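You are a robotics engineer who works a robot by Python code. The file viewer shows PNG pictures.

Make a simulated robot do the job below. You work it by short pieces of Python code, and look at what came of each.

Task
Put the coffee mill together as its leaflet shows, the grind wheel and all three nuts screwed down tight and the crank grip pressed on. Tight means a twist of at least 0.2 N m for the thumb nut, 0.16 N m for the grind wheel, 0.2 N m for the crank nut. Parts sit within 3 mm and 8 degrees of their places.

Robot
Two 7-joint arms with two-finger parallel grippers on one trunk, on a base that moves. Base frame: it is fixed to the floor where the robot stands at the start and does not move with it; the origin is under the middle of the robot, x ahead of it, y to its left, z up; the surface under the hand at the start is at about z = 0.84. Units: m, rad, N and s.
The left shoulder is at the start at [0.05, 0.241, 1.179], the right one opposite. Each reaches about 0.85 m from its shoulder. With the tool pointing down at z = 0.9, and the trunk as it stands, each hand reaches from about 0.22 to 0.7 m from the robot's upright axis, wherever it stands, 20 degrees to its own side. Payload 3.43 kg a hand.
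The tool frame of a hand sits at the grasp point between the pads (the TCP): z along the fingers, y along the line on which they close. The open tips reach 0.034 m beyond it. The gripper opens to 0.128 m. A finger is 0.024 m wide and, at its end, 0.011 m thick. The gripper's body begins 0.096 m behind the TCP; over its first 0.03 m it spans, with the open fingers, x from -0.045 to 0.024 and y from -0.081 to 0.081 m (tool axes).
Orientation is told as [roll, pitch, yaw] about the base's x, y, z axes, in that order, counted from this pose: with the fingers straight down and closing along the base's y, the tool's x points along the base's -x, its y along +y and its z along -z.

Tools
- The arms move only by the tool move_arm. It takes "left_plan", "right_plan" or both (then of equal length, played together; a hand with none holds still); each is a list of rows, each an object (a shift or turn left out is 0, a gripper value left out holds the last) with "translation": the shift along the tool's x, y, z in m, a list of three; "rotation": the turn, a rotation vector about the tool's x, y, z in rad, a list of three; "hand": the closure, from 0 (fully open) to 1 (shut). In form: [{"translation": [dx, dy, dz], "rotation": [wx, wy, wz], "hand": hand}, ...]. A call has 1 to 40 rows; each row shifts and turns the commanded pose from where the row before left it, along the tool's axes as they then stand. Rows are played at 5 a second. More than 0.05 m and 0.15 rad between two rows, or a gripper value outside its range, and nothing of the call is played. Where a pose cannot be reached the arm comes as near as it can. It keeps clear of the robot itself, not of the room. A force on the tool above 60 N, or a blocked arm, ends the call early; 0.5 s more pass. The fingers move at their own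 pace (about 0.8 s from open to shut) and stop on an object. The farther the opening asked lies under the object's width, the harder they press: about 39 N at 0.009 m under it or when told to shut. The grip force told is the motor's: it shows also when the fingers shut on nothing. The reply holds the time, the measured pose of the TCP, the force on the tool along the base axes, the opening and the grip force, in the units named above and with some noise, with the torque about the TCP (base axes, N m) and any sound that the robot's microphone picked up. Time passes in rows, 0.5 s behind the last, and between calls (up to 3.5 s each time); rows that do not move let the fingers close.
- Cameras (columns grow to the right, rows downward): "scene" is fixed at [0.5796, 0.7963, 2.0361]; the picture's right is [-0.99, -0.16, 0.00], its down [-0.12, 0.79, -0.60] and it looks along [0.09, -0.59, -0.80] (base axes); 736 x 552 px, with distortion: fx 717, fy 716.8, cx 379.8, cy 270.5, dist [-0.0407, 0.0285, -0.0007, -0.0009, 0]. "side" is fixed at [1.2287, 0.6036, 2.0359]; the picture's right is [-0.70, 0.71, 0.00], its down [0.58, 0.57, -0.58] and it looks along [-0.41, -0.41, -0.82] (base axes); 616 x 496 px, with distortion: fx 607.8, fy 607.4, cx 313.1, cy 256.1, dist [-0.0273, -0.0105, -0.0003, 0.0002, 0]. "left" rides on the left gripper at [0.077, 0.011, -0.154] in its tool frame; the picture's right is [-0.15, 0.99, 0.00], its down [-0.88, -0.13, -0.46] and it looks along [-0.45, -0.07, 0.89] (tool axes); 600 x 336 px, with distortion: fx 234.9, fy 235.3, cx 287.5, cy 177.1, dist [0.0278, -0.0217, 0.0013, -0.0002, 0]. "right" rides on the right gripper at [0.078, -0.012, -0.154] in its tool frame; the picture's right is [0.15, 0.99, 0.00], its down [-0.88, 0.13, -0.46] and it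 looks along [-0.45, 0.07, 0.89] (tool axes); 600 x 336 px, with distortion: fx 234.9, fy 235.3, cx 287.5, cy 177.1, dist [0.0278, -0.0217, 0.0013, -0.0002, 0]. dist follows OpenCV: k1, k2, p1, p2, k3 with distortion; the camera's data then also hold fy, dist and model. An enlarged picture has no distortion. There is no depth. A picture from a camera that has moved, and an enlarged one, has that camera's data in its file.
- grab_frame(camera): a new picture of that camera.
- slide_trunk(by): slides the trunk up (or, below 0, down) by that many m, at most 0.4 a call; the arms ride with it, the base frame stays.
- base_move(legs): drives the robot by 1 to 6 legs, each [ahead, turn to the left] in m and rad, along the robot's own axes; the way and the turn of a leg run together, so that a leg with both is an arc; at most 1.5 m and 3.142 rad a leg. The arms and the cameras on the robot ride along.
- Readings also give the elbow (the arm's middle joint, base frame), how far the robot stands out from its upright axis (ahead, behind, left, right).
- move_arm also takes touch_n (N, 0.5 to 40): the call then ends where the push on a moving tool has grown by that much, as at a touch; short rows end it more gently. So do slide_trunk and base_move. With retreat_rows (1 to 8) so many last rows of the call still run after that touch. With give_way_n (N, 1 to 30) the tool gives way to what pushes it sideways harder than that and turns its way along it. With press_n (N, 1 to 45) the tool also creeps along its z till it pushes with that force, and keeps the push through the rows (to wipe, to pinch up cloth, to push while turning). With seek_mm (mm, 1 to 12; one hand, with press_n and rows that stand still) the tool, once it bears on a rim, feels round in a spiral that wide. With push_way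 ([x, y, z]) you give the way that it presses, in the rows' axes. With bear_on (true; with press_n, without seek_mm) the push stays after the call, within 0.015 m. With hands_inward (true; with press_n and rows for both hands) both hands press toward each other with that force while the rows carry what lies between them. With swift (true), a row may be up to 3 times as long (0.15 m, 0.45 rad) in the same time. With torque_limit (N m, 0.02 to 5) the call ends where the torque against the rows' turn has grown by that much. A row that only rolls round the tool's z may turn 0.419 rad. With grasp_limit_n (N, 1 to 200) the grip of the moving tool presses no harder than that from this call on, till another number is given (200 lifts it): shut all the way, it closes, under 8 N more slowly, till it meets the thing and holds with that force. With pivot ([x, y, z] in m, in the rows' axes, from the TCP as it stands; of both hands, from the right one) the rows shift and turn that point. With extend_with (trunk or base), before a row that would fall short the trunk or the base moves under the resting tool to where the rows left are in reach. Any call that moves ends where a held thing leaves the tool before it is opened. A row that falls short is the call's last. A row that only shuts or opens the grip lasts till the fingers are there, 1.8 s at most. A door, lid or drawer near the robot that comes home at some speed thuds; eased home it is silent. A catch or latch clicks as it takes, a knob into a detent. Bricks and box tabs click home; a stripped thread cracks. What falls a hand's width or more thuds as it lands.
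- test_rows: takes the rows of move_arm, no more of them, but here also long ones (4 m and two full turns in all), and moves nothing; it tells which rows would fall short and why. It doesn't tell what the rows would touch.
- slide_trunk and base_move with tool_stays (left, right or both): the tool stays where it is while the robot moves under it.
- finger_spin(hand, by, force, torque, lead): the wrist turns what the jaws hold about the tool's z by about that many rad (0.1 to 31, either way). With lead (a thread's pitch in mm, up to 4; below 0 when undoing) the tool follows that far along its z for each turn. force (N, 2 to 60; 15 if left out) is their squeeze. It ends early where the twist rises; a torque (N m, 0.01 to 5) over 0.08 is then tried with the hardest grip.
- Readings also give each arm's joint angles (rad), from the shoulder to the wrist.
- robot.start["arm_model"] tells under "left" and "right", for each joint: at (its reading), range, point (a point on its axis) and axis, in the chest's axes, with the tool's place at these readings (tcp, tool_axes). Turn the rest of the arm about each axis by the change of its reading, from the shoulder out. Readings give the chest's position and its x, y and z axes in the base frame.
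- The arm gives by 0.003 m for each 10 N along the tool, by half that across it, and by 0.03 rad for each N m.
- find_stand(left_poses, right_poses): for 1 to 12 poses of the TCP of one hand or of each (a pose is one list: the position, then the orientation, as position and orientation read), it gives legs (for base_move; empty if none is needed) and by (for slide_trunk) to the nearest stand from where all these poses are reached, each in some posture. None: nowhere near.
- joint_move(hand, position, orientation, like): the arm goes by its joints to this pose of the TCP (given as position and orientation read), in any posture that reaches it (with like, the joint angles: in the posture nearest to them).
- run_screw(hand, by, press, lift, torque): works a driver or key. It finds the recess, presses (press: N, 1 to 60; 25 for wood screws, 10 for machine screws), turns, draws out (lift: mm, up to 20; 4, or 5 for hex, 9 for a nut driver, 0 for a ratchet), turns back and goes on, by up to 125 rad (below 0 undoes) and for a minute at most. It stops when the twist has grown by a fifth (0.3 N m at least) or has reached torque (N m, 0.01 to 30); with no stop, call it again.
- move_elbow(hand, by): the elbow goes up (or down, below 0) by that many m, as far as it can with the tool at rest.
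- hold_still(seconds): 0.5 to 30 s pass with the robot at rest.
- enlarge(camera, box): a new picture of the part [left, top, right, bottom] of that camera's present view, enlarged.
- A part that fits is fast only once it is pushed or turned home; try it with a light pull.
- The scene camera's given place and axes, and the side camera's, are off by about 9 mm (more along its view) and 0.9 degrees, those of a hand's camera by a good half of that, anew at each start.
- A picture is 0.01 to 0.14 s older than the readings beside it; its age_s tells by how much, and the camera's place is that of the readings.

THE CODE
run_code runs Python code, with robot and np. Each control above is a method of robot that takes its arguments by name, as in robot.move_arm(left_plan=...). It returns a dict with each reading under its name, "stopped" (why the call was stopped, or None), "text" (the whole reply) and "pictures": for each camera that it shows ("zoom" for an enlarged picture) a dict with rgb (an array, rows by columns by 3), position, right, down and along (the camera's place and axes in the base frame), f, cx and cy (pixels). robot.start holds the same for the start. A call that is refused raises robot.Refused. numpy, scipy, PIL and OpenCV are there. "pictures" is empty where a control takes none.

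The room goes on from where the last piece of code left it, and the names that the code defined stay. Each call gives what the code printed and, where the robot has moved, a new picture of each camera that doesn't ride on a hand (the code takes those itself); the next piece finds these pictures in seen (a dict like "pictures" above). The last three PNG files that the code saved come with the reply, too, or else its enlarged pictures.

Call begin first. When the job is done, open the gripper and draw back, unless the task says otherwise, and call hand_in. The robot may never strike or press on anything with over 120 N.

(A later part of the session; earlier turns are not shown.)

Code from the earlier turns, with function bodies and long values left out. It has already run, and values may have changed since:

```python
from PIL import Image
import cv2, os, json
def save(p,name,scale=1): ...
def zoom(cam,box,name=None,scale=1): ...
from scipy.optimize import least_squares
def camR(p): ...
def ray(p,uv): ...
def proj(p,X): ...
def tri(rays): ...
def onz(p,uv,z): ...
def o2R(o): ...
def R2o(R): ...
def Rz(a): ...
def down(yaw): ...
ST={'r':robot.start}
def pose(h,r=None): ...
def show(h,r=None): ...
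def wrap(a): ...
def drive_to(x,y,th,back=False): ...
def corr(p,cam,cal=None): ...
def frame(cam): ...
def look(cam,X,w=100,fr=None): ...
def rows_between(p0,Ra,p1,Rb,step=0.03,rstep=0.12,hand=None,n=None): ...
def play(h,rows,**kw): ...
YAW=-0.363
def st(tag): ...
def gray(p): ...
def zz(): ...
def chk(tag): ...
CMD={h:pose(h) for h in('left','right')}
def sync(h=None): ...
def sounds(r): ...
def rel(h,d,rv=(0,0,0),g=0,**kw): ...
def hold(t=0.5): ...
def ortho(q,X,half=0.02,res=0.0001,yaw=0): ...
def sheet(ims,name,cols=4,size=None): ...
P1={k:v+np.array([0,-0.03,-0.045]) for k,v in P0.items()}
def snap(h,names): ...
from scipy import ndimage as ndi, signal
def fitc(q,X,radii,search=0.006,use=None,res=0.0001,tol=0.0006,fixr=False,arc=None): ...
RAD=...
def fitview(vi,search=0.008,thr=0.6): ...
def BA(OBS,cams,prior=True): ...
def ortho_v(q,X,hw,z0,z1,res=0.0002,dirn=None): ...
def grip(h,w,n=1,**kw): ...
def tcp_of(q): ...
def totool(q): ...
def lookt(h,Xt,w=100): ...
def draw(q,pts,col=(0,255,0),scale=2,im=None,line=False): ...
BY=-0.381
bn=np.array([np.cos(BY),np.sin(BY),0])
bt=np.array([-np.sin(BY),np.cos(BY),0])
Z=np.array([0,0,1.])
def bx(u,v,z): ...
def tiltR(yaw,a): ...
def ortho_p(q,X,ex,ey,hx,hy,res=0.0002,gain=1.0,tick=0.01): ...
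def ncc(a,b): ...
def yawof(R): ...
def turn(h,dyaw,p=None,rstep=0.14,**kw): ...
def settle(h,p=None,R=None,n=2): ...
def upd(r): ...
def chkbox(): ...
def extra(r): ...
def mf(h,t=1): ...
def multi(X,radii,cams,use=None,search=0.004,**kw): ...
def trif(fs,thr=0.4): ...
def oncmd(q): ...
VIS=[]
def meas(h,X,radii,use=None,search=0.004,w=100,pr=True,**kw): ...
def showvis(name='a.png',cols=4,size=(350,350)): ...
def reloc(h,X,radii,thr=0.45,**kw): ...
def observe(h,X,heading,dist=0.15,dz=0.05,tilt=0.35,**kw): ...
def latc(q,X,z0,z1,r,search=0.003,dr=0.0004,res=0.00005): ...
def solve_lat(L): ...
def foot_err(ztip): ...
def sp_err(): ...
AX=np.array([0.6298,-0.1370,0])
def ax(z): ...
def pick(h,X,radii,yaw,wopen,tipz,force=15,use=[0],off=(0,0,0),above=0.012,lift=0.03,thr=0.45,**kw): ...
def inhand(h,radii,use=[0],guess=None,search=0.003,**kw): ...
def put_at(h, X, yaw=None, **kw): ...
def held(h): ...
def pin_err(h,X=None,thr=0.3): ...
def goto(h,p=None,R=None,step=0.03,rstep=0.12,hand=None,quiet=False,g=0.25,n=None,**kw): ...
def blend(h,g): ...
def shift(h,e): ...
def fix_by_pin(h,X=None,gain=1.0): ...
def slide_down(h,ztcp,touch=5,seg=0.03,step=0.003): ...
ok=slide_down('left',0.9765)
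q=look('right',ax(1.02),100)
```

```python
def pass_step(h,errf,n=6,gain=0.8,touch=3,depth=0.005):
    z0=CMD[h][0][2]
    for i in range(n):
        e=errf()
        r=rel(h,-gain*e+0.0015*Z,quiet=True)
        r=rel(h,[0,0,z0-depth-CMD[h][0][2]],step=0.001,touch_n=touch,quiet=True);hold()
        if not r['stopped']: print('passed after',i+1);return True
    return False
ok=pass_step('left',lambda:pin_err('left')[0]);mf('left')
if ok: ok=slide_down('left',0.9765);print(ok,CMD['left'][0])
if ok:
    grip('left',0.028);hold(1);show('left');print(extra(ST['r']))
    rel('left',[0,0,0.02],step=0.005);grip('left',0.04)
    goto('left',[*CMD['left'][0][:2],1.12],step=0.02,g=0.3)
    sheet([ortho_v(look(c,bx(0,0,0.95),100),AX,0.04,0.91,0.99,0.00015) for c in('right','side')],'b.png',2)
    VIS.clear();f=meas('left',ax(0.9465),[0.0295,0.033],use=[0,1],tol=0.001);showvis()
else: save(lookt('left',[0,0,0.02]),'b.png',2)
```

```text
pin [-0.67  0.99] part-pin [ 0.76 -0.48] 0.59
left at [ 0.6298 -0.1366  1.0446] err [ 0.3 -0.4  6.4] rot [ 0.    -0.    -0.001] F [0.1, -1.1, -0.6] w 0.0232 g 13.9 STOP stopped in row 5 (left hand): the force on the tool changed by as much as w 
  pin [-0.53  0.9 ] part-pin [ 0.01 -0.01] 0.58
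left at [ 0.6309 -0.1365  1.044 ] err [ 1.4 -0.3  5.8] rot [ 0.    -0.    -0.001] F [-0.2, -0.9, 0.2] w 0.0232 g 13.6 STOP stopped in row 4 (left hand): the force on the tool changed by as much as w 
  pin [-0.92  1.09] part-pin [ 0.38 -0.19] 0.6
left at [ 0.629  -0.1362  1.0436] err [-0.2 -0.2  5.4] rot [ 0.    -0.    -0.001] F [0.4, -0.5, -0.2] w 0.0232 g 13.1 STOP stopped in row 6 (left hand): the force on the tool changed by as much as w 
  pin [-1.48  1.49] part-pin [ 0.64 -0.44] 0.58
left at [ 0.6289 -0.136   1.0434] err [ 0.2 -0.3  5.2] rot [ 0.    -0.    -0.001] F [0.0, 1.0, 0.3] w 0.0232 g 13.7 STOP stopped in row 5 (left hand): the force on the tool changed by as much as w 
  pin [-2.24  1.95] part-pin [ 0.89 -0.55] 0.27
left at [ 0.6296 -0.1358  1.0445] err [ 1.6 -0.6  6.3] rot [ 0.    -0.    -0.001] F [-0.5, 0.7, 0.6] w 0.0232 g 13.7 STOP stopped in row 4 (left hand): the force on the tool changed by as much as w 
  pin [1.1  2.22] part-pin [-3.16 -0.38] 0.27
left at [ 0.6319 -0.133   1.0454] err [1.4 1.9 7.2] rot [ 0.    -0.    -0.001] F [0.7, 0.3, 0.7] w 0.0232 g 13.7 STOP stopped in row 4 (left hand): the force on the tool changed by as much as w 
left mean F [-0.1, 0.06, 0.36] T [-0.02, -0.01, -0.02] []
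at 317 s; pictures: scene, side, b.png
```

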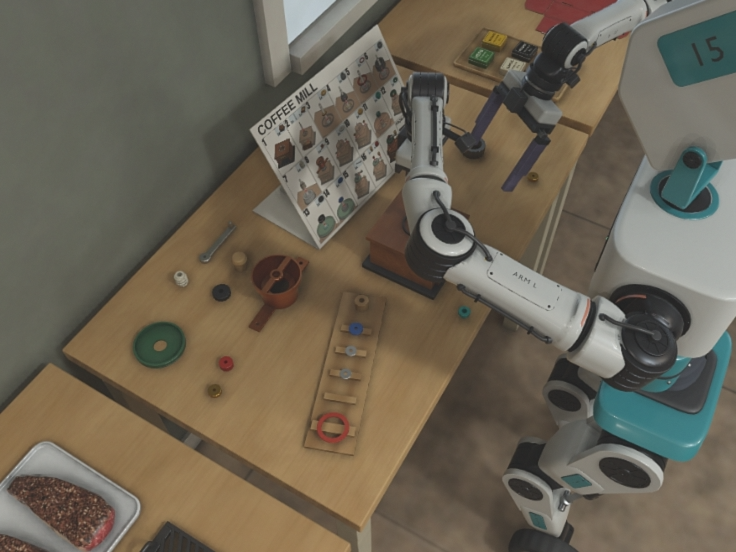

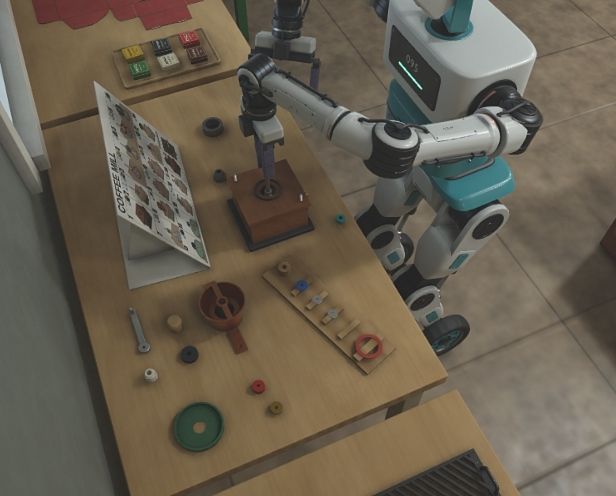

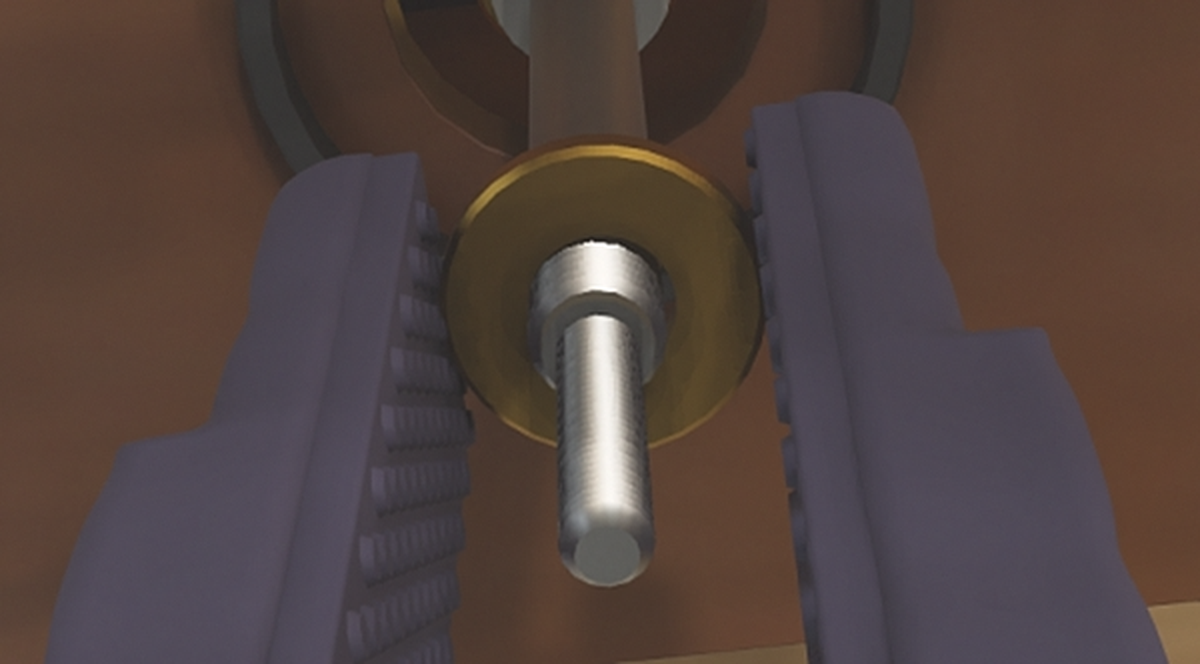

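```python
def spindle_state(zs=((0.965,0.975,0.005),(0.99,1.0,0.005)),cams=('right','side')):
    out=[]
    for za,zb,rr in zs:
        for c in cams:
            q=look(c,ax((za+zb)/2),100);t,cc,r_=latc(q,AX,za,zb,rr);out.append(round(cc*1000,2))
    print('shaft lat',out)
r=goto('left',[0.6296,-0.1366,1.0465],g=0);hold()
spindle_state();pin_err('left')
q=oncmd(lookt('left',[0,0,0.02]));
Image.fromarray(ortho(q,held('left'),0.014,0.00003,yaw=BY-np.pi/2)).save('b.png');VIS.clear()
```

```text
left at [ 0.6296 -0.1364  1.0449] err [ 0.   0.2 -1.6] rot [ 0.    -0.    -0.001] F [-0.1, 0.1, -0.5] w 0.0232 g 13.6   
shaft lat [np.float64(-1.49), np.float64(0.49), np.float64(-1.63), np.float64(-2.8)]
  pin [-0.39  0.49] part-pin [-0.04 -0.01] 0.59
at 318 s; pictures: scene, side, b.png
```

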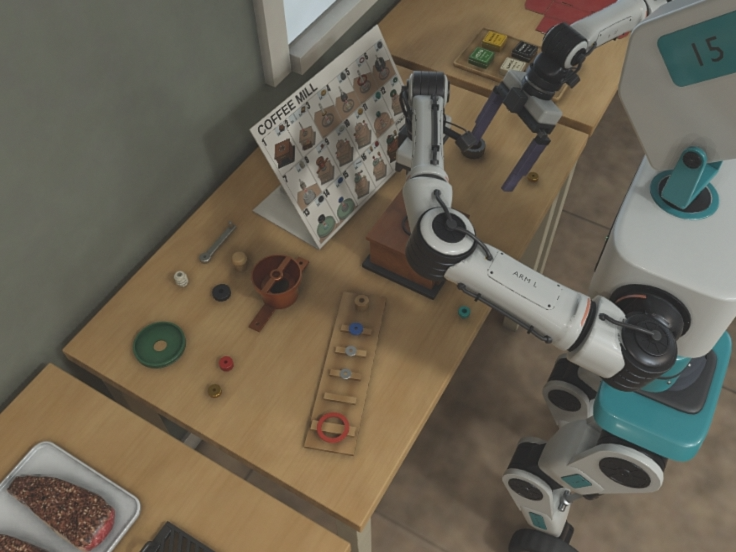

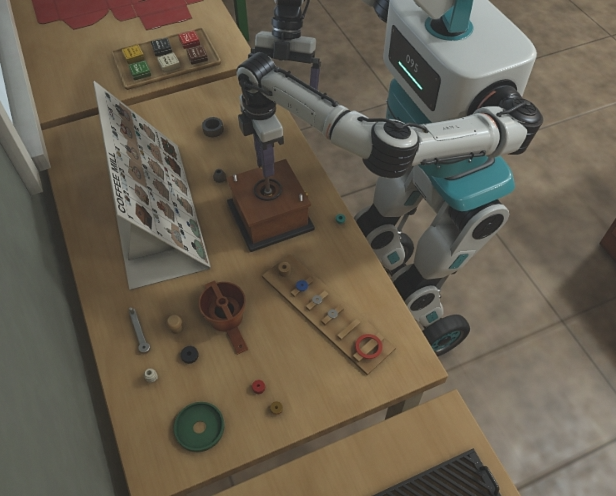

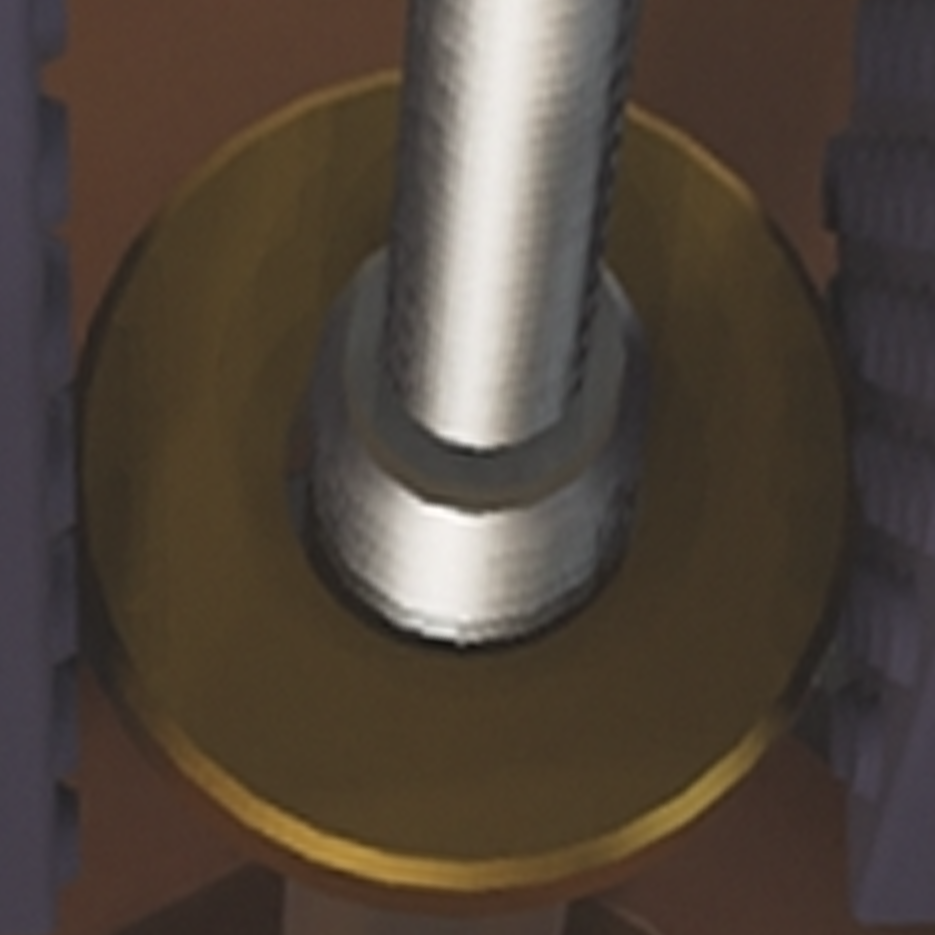

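```python
def seek(h,press=6,mm=2,n=3,**kw):
    z0=CMD[h][0].copy()
    r=upd(robot.move_arm(**{h+'_plan':[{}]*n},press_n=press,seek_mm=mm,**kw))
    CMD[h]=(pose(h)[0],CMD[h][1]);print('seek',np.round((pose(h)[0]-z0)*1000,1),r['stopped'],extra(r),'F',r[h+'_contact_force']);return r
r=rel('left',[0,0,-0.008],step=0.001,touch_n=4);hold()
q=oncmd(lookt('left',[0,0,0.02]));a=ortho(q,held('left'),0.014,0.00004,yaw=BY-np.pi/2)
if r['stopped']:
    r=seek('left',5,1.5);mf('left')
q=oncmd(lookt('left',[0,0,0.02]));b=ortho(q,held('left'),0.014,0.00004,yaw=BY-np.pi/2)
sheet([a,b],'b.png',2);print(CMD['left'][0])
```

```text
left at [ 0.6302 -0.1353  1.0373] err [ 0.6  1.3 -1.2] rot [ 0.    -0.    -0.001] F [0.5, -0.2, 0.0] w 0.0232 g 13.3   
[ 0.6296 -0.1366  1.0385]
at 321 s; pictures: scene, side, b.png
```

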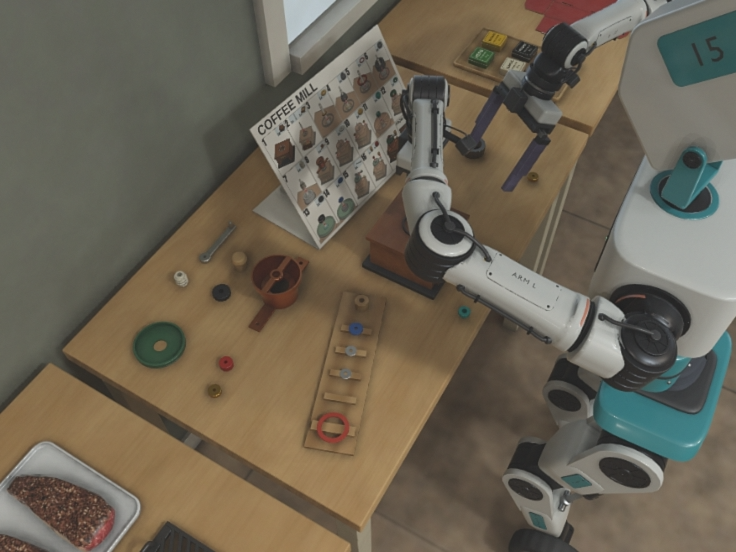

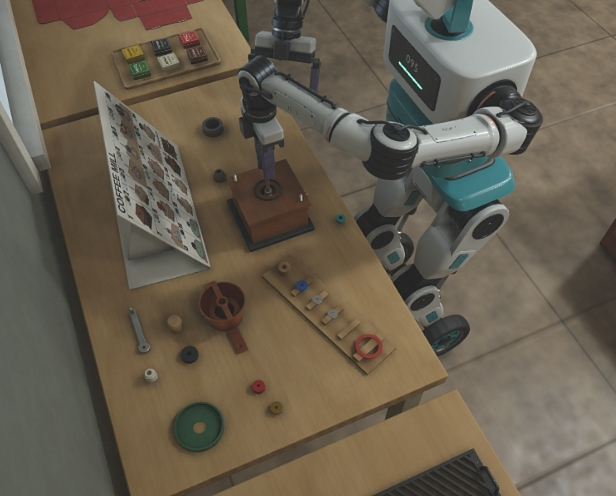

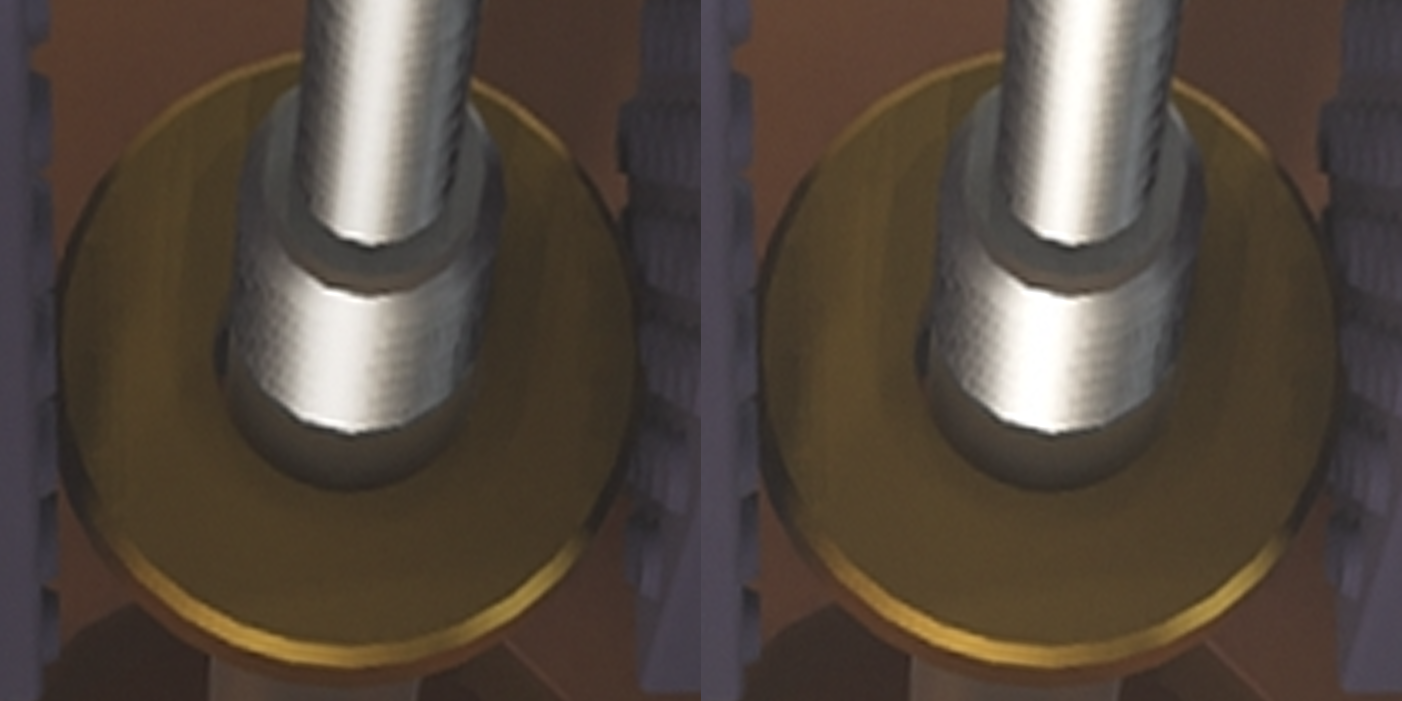

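```python
ok=slide_down('left',0.9765);print(ok,CMD['left'][0])
if ok:
    grip('left',0.028);hold(1);show('left');print(extra(ST['r']))
    rel('left',[0,0,0.02],step=0.005);grip('left',0.04)
    goto('left',[*CMD['left'][0][:2],1.12],step=0.02,g=0.3)
    sheet([ortho_v(look(c,bx(0,0,0.95),100),AX,0.04,0.91,0.99,0.00015) for c in('right','side')],'b.png',2)
    VIS.clear();f=meas('left',ax(0.9465),[0.0295,0.033],use=[0,1],tol=0.001);showvis()
else: save(lookt('left',[0,0,0.02]),'b.png',2)
```

```text
left mean F [0.15, -0.08, 0.32] T [0.01, 0.04, 0.05] []
left mean F [-0.01, -0.26, 0.24] T [0.02, -0.03, 0.0] []
left mean F [-0.03, 0.25, 0.05] T [0.0, -0.01, 0.01] []
True [ 0.6296 -0.1366  0.9765]
left p [ 0.6292 -0.1366  0.9764] o [ 0.003  0.    -0.362] F [0.5, -1.2, 0.4] T [0.01, 0.0, 0.03] w 0.0281 g 0.0 stop None
[]
left at [ 0.6292 -0.136   0.9966] err [-0.4  0.6  0.1] rot [ 0.    -0.    -0.001] F [1.0, 0.5, 0.4] w 0.0281 g 0.1   
left at [ 0.6294 -0.136   1.1199] err [-0.2  0.6 -0.1] rot [ 0.    -0.    -0.001] F [0.5, 0.3, -0.7] w 0.0402 g 0.0   
  meas [ 0.6299 -0.1368  0.9465] d [0.07 0.21] r [29.58 32.98] 0.7
at 335 s; pictures: scene, side, b.png, a.png
```

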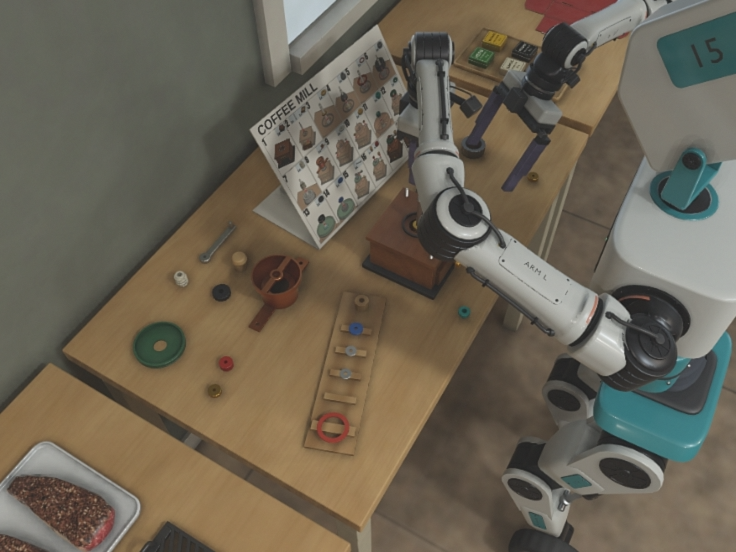

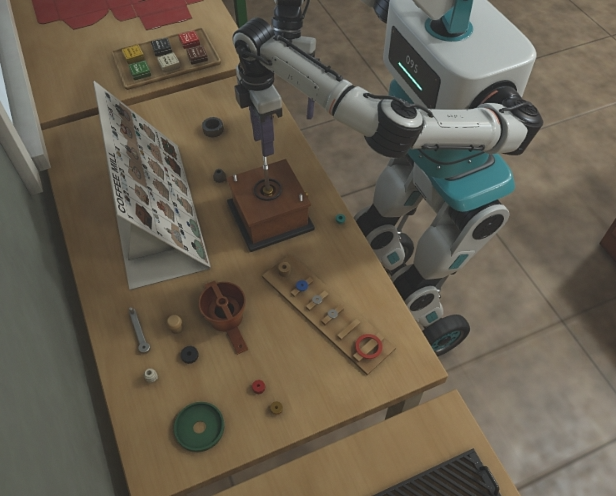

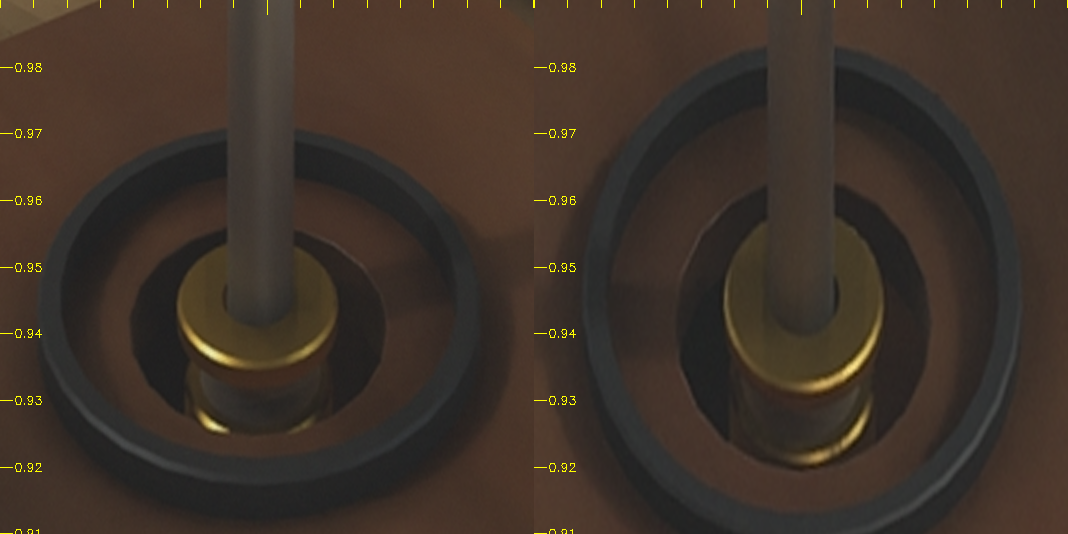

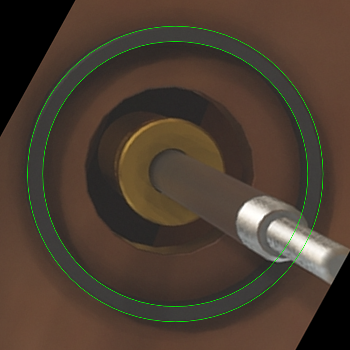

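```python
goto('left',[0.68,0.12,1.12],quiet=True)
observe('right',P1['cone'],YAW,0.10,0.13,0.5);hold()
q=look('right',P1['cone']-0.01*Z,100);a=ortho_v(q,P1['cone'],0.03,0.825,0.885,0.0001)
observe('right',P1['ringburr'],YAW,0.10,0.10,0.5);hold()
q=look('right',P1['ringburr']-0.01*Z,100);b=ortho_v(q,P1['ringburr'],0.04,0.82,0.89,0.0001)
sheet([a,b],'a.png',2)
fs=multi(P1['cone'],[0.0058,0.0098],['scene','side'],use=[0,1],tol=0.001);Xc=trif(fs,0.1)
fs2=multi(P1['ringburr'],[0.0195,0.0285],['scene','side'],use=[0,1],tol=0.001);Xr=trif(fs2,0.1)
sheet([f['vis'] for f in fs+fs2],'b.png',4,size=(400,400))
```

```text
right at [ 0.5409 -0.2907  0.9959] err [-0.3  0.4  0.5] rot [-0.005  0.006  0.   ] F [-0.8, -0.1, -0.1] w 0.1279 g 0.1   
right at [ 0.4383 -0.4362  0.9705] err [-1.   2.   3.3] rot [-0.006  0.009 -0.001] F [0.0, -0.3, -0.4] w 0.1279 g 0.0   
  scene [ 0.6347 -0.3266  0.8654] [5.48 9.78] 0.29
  side [ 0.6344 -0.3265  0.8654] [ 5.62 10.17] 0.33
  tri [ 0.6346 -0.3261  0.8659] [0.02 0.02]
  scene [ 0.532  -0.4739  0.8672] [19.76 28.29] 0.26
  side [ 0.5328 -0.474   0.8672] [19.78 28.23] 0.27
  tri [ 0.532  -0.4753  0.8659] [0.06 0.06]
at 343 s; pictures: scene, side, a.png, b.png
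```

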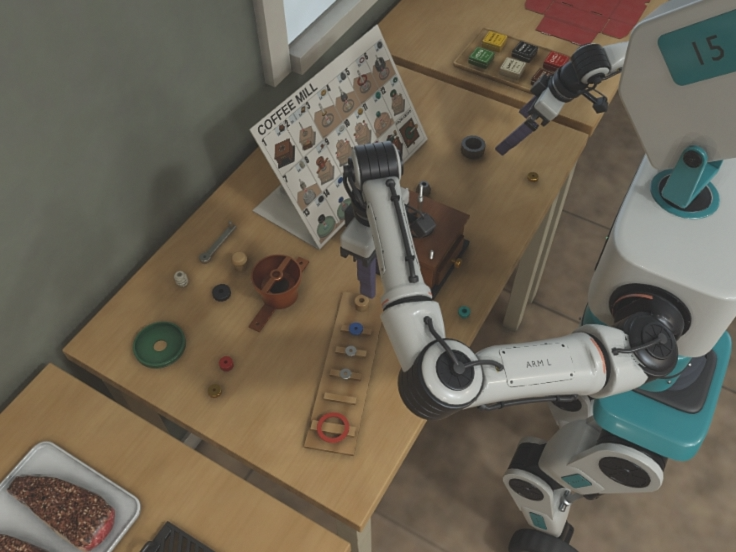

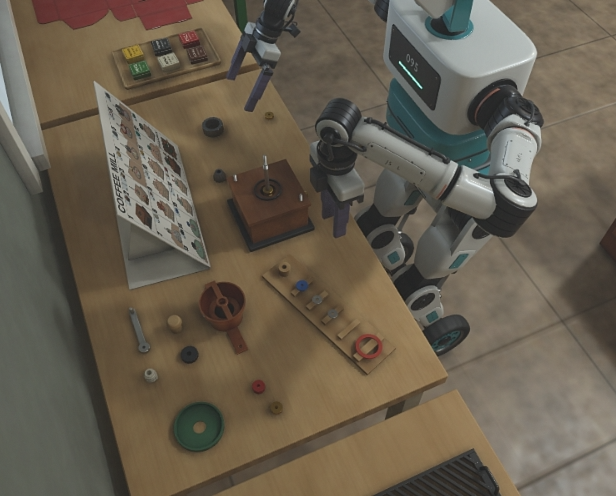

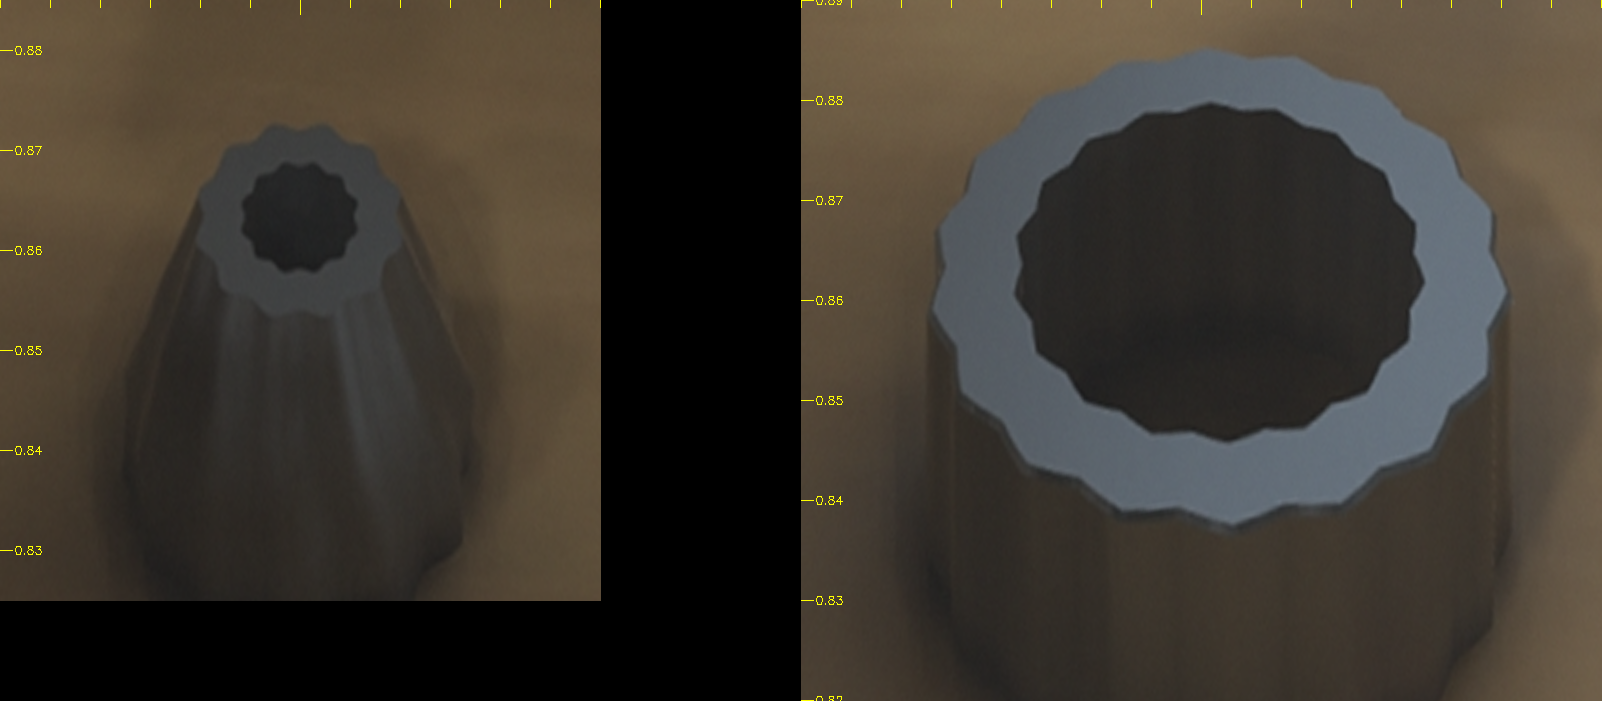

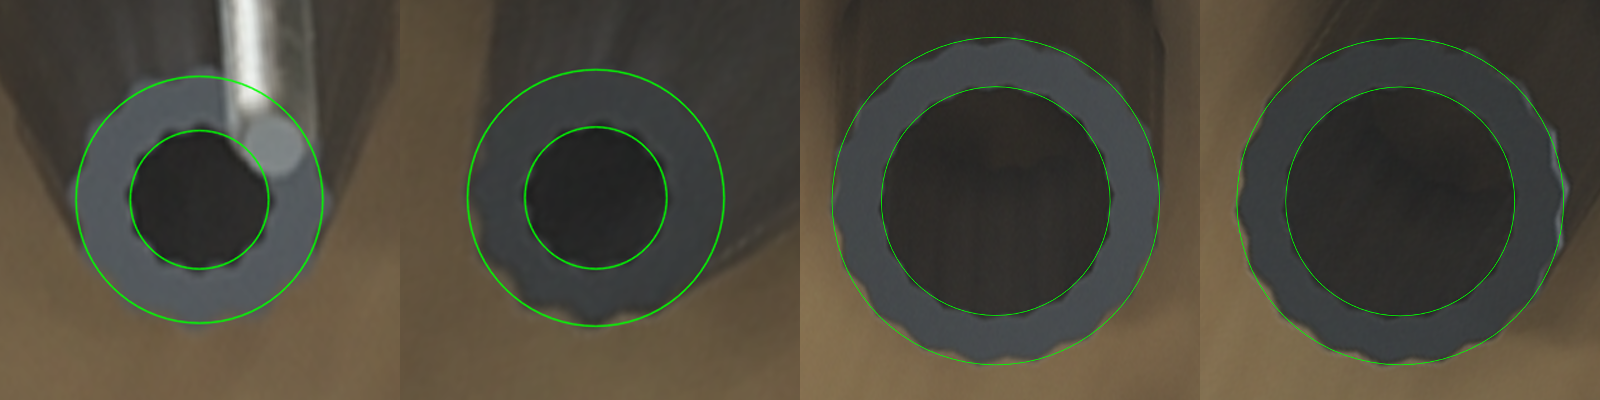

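```python
def fitc(q,X,radii,search=0.006,use=None,res=0.0001,tol=0.0006,fixr=False,arc=None,fs=0.7):
    X=np.array(X,float); half=max(radii)+search+0.002
    im=ortho(q,X,half,res).astype(np.float32); n=(im.shape[0]-1)//2
    L=np.log(cv2.GaussianBlur(im,(0,0),1.5)+12)
    gx=cv2.Sobel(L,cv2.CV_32F,1,0)/8; gy=cv2.Sobel(L,cv2.CV_32F,0,1)/8
    Jxx=(gx*gx).sum(2);Jyy=(gy*gy).sum(2);Jxy=(gx*gy).sum(2); m=np.sqrt(Jxx+Jyy)+1e-6
    wgt=np.minimum(m,0.03)/m**2
    A=(Jxx-Jyy)*wgt;B=2*Jxy*wgt
    k=int(max(radii)/res)+10; yy,xx=np.mgrid[-k:k+1,-k:k+1]; rr=np.hypot(xx,yy); th=np.arctan2(yy,xx)
    Kr=sum(np.exp(-0.5*((rr-r/res)/max(2.0,fs))**2)/r for r in radii)
    sc=signal.fftconvolve(A,Kr*np.cos(2*th),'same')+signal.fftconvolve(B,Kr*np.sin(2*th),'same')
    yy,xx=np.mgrid[-n:n+1,-n:n+1]; sc[np.hypot(xx,yy)>search/res]=-1e9
    cy,cx=np.unravel_index(np.argmax(sc),sc.shape); c=np.array([cx,cy],float)
    use=list(range(len(radii))) if use is None else use
    rs=[radii[i]/res for i in use]
    ths=np.linspace(0,2*np.pi,90 if fs<1 else 180,endpoint=False) if arc is None else -np.linspace(arc[0],arc[1],60)
    for it,t in enumerate([tol/res,max(3,tol/res*(0.6 if fs<1 else 0.9))]):
        pts=[]
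        for r in rs:
            d=np.arange(-t,t+.01,0.25); px=c[0]+np.outer(np.cos(ths),r+d); py=c[1]+np.outer(np.sin(ths),r+d)
            g=sum((ndi.map_coordinates(gx[...,j],[py,px],order=1)*np.cos(ths)[:,None]+ndi.map_coordinates(gy[...,j],[py,px],order=1)*np.sin(ths)[:,None])**2 for j in range(3))
            g=ndi.gaussian_filter1d(g,2,axis=1)
            j=g.argmax(1); ok=(j>0)&(j<len(d)-1)&(g.max(1)>0.006**2); I=np.arange(len(ths))
            pts.append(np.stack([px[I,j],py[I,j]],1)[ok])
        def f(x): return np.concatenate([np.hypot(*(P-x[:2]).T)-x[2+i] for i,P in enumerate(pts)]+[(x[2:]-np.array([radii[i]/res for i in use]))*(5 if fixr else 0.05)])
        s=least_squares(f,[*c,*rs],loss='cauchy',f_scale=fs); c=s.x[:2]; rs=list(s.x[2:])
    e=f(s.x)[:-len(rs)]; good=float((np.abs(e)<max(1.2,fs*1.2)).sum()/(len(ths)*len(rs)))
    Xc=X+np.array([(c[0]-n)*res,-(c[1]-n)*res,0])
    vis=np.clip(im*1.3,0,255).astype(np.uint8).copy()
    for r in rs: cv2.circle(vis,(int(c[0]*16),int(c[1]*16)),int(r*16),(0,255,0),1,cv2.LINE_AA,4)
    return {'X':Xc,'r':np.array(rs)*res,'good':good,'uv':proj(q,Xc),'vis':vis,'q':q}
FL=dict(tol=0.0009,fs=4)
P1['cone']=np.array([0.6346,-0.3261,0.866]);P1['ringburr']=np.array([0.532,-0.4753,0.866])
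RAD['cone']=[0.0056,0.0100];RAD['ringburr']=[0.0198,0.0283]
VIS.clear()
goto('right',[0.55,-0.38,0.99],down(YAW),quiet=True)
goto('right',[*P1['cone'][:2],0.97],down(YAW),quiet=True)
pick('right',P1['cone'],RAD['cone'],YAW,0.046,0.8432,force=15,**FL)
save(lookt('right',[0,0,0.02]),'b.png',2);showvis();mf('right')
```

```text
right at [ 0.6352 -0.3262  0.9101] err [ 0.6 -0.1  0.1] rot [-0.004 -0.    -0.   ] F [-0.3, -0.6, -0.4] w 0.0455 g 0.0   
  meas [ 0.634  -0.3256  0.866 ] d [-0.61  0.5 ] r [5.65] 1.0
right at [ 0.6332 -0.3262  0.8769] err [-1.4 -0.1  1.7] rot [-0.003 -0.    -0.   ] F [0.5, 0.5, -0.3] w 0.0455 g 0.0   
  meas [ 0.6352 -0.3266  0.866 ] d [ 0.63 -0.46] r [5.61] 1.0
gripped 0.0344 15.3 [-0.65, -0.89, 2.74]
right at [ 0.6321 -0.3254  0.9069] err [-2.5  0.7  1.7] rot [-0.002 -0.001 -0.   ] F [-1.0, -0.1, -0.9] w 0.0344 g 15.3   
  in hand [-1.33 -0.54  9.2 ] r [5.6] 1.0
right mean F [-0.08, 0.16, -0.79] T [0.0, 0.0, -0.01] []
at 361 s; pictures: scene, side, b.png, a.png
```

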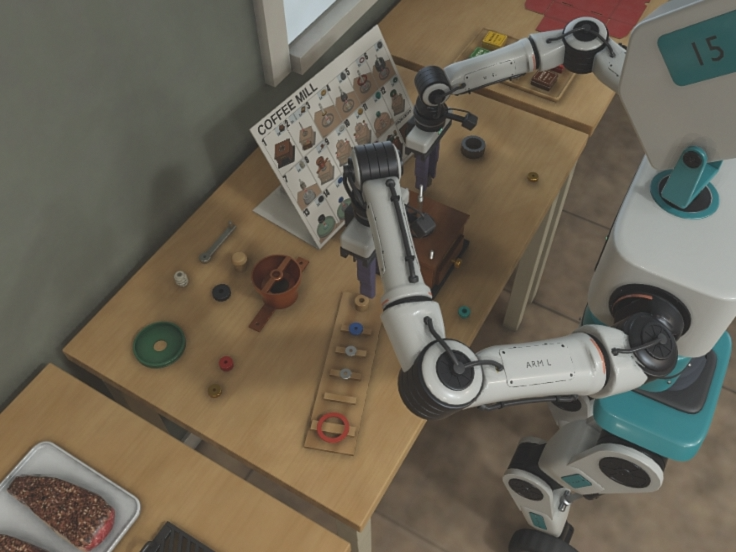

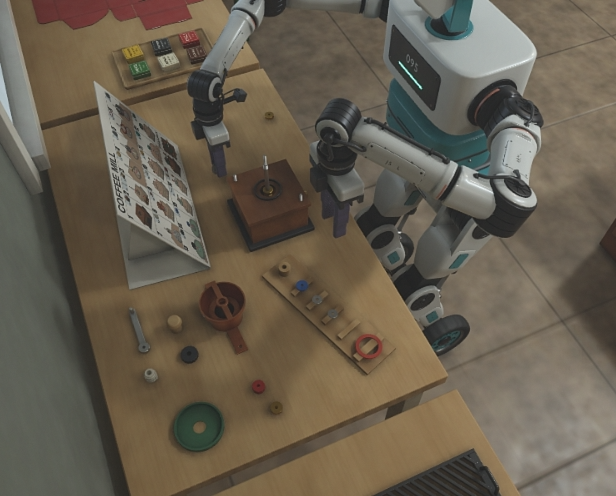

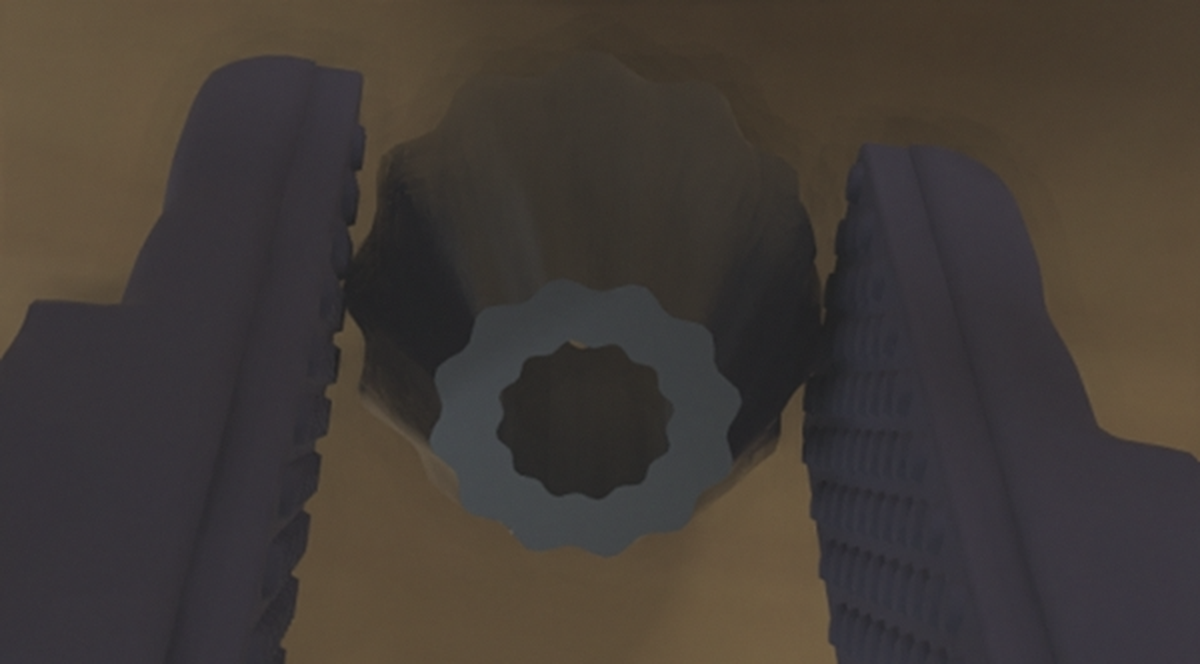

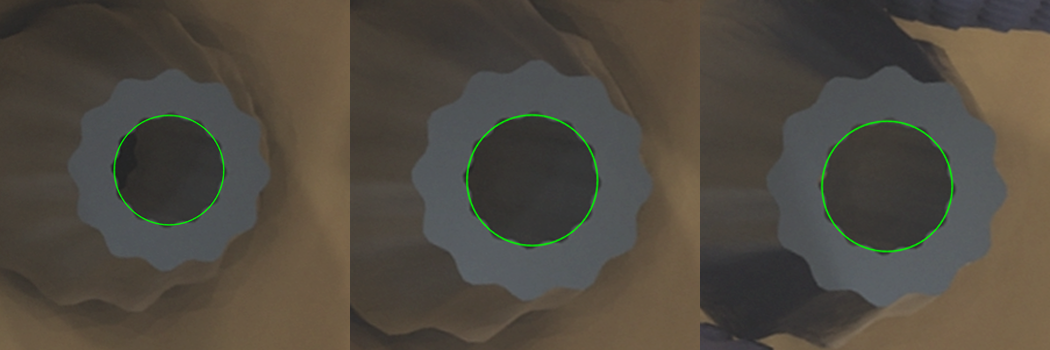

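```python
VIS.clear()
observe('left',ax(1.03),BY-1.35,0.17,0.05,0.45)
rel('right',[0,0,1.14-CMD['right'][0][2]],quiet=True,g=0.4)
put_at('right',ax(1.125),YAW,g=0.4,quiet=True);put_at('right',ax(1.095),g=0.4,step=0.01)
inhand('right',RAD['cone'],**FL)
f=meas('right',ax(0.9465),[0.0295,0.033],use=[0,1],tol=0.001)
q=look('left',ax(1.06),100);save(q,'b.png',2);save(lookt('right',[0,0,0.03]),'c.png',2);showvis()
```

```text
left at [0.6581 0.0308 1.0799] err [ 1.2 -0.  -0.1] rot [-0.003 -0.004  0.003] F [-0.1, 0.2, -0.1] w 0.1281 g 0.0   
right at [ 0.6278 -0.1344  1.105 ] err [-1.   1.6  0.8] rot [ 0.001  0.002 -0.002] F [1.2, -1.0, -1.0] w 0.0344 g 14.9   
  in hand [-1.39 -0.56  9.2 ] r [5.61] 1.0
  meas [ 0.6297 -0.1377  0.9465] d [-0.13 -0.66] r [29.57 33.01] 0.69
at 371 s; pictures: scene, side, b.png, c.png, a.png
```

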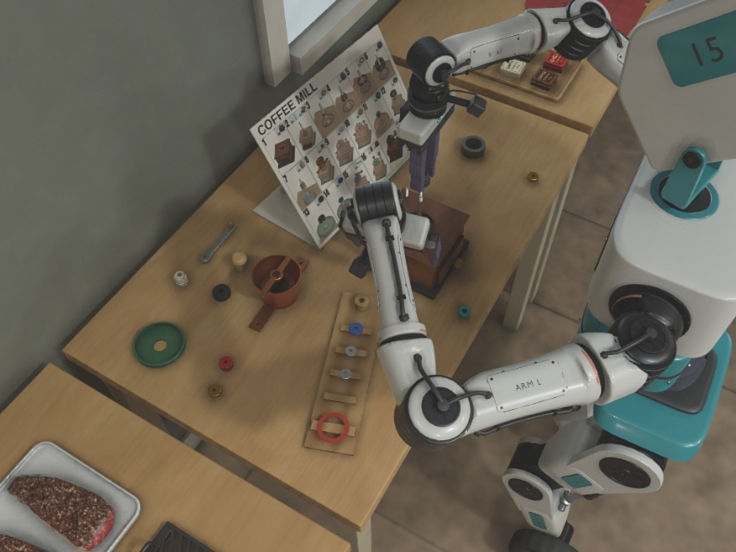

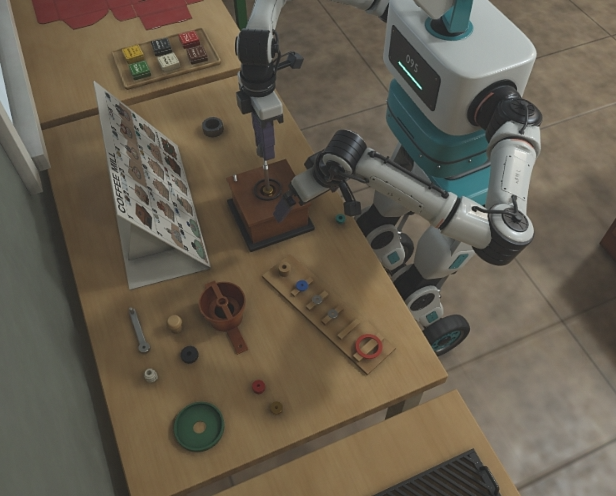

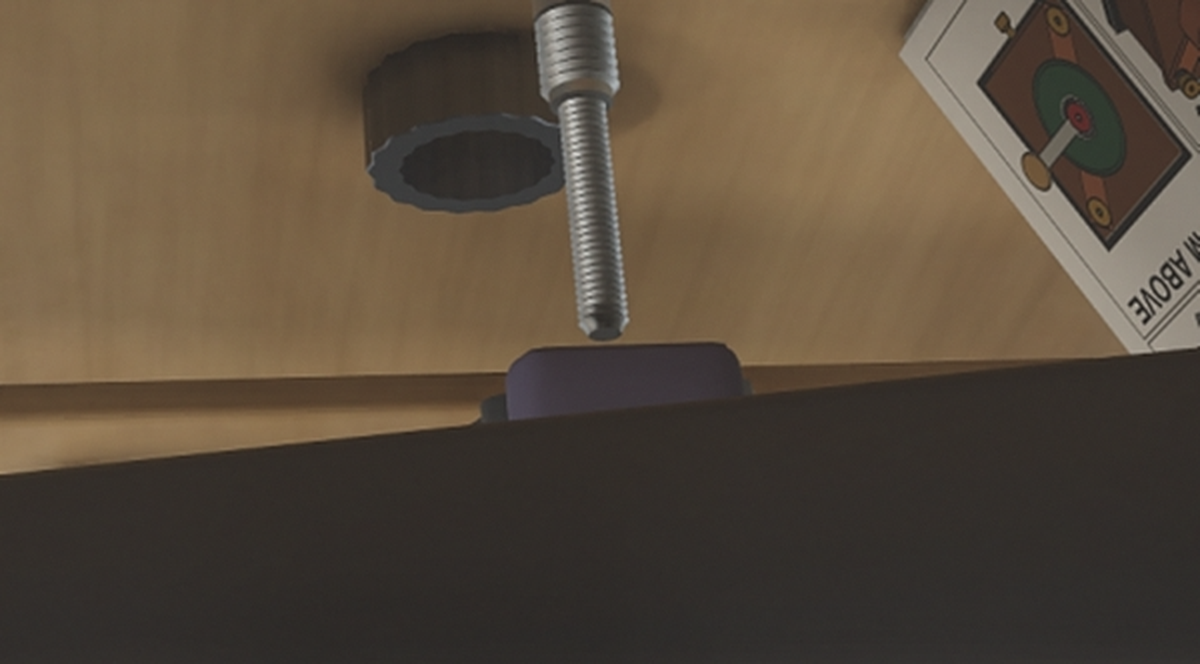

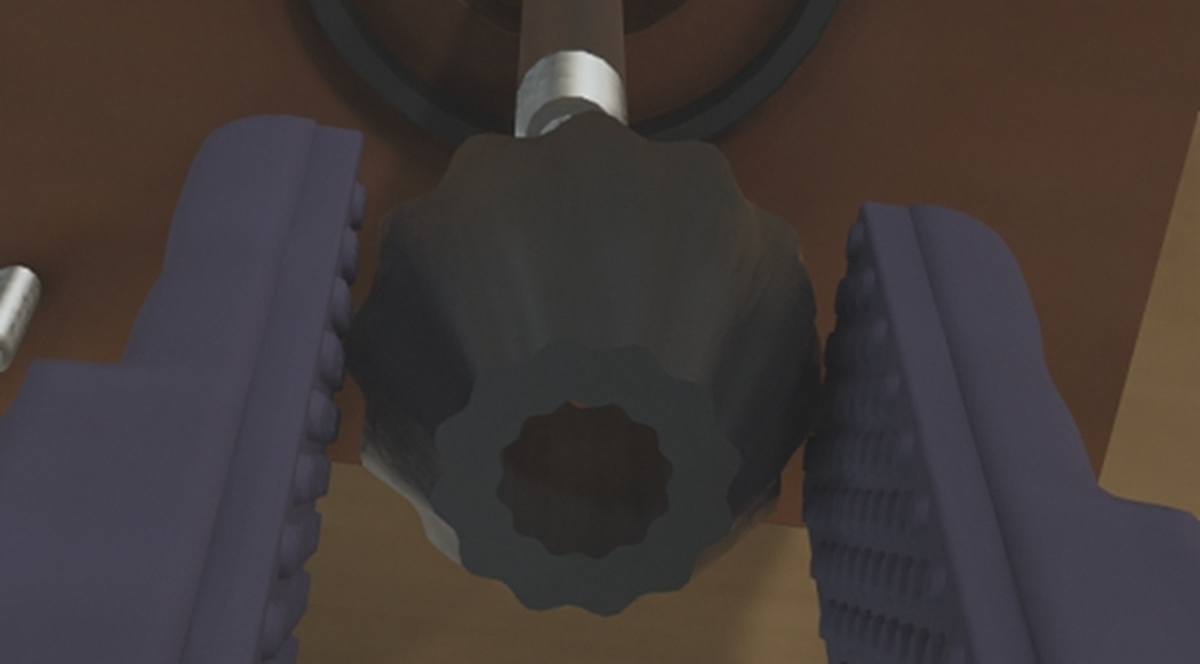

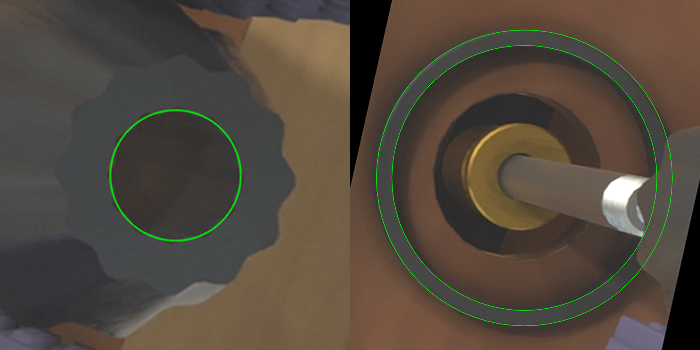

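```python
shift('right',(ax(0.9465)-f['X']))
r=put_at('right',ax(1.0575),g=0,step=0.002,touch_n=3);hold()
VIS.clear()
e,f=pin_err('right');f2=meas('right',ax(0.9465),[0.0295,0.033],use=[0,1],tol=0.001)
q=look('left',ax(1.03),100);Image.fromarray(ortho_v(q,AX,0.03,0.98,1.06,0.0001)).save('b.png');save(lookt('right',[0,0,0.02]),'c.png',2);showvis()
```

```text
right at [ 0.6283 -0.1372  1.0678] err [-0.4 -1.2  1.1] rot [ 0.002  0.003 -0.001] F [0.3, -0.2, -1.0] w 0.0344 g 14.9   
  pin [0.45 0.96] part-pin [-0.45 -0.96] 0.63
  meas [ 0.6306 -0.136   0.9465] d [0.81 0.98] r [29.53 32.97] 0.61
at 376 s; pictures: scene, side, b.png, c.png, a.png
```

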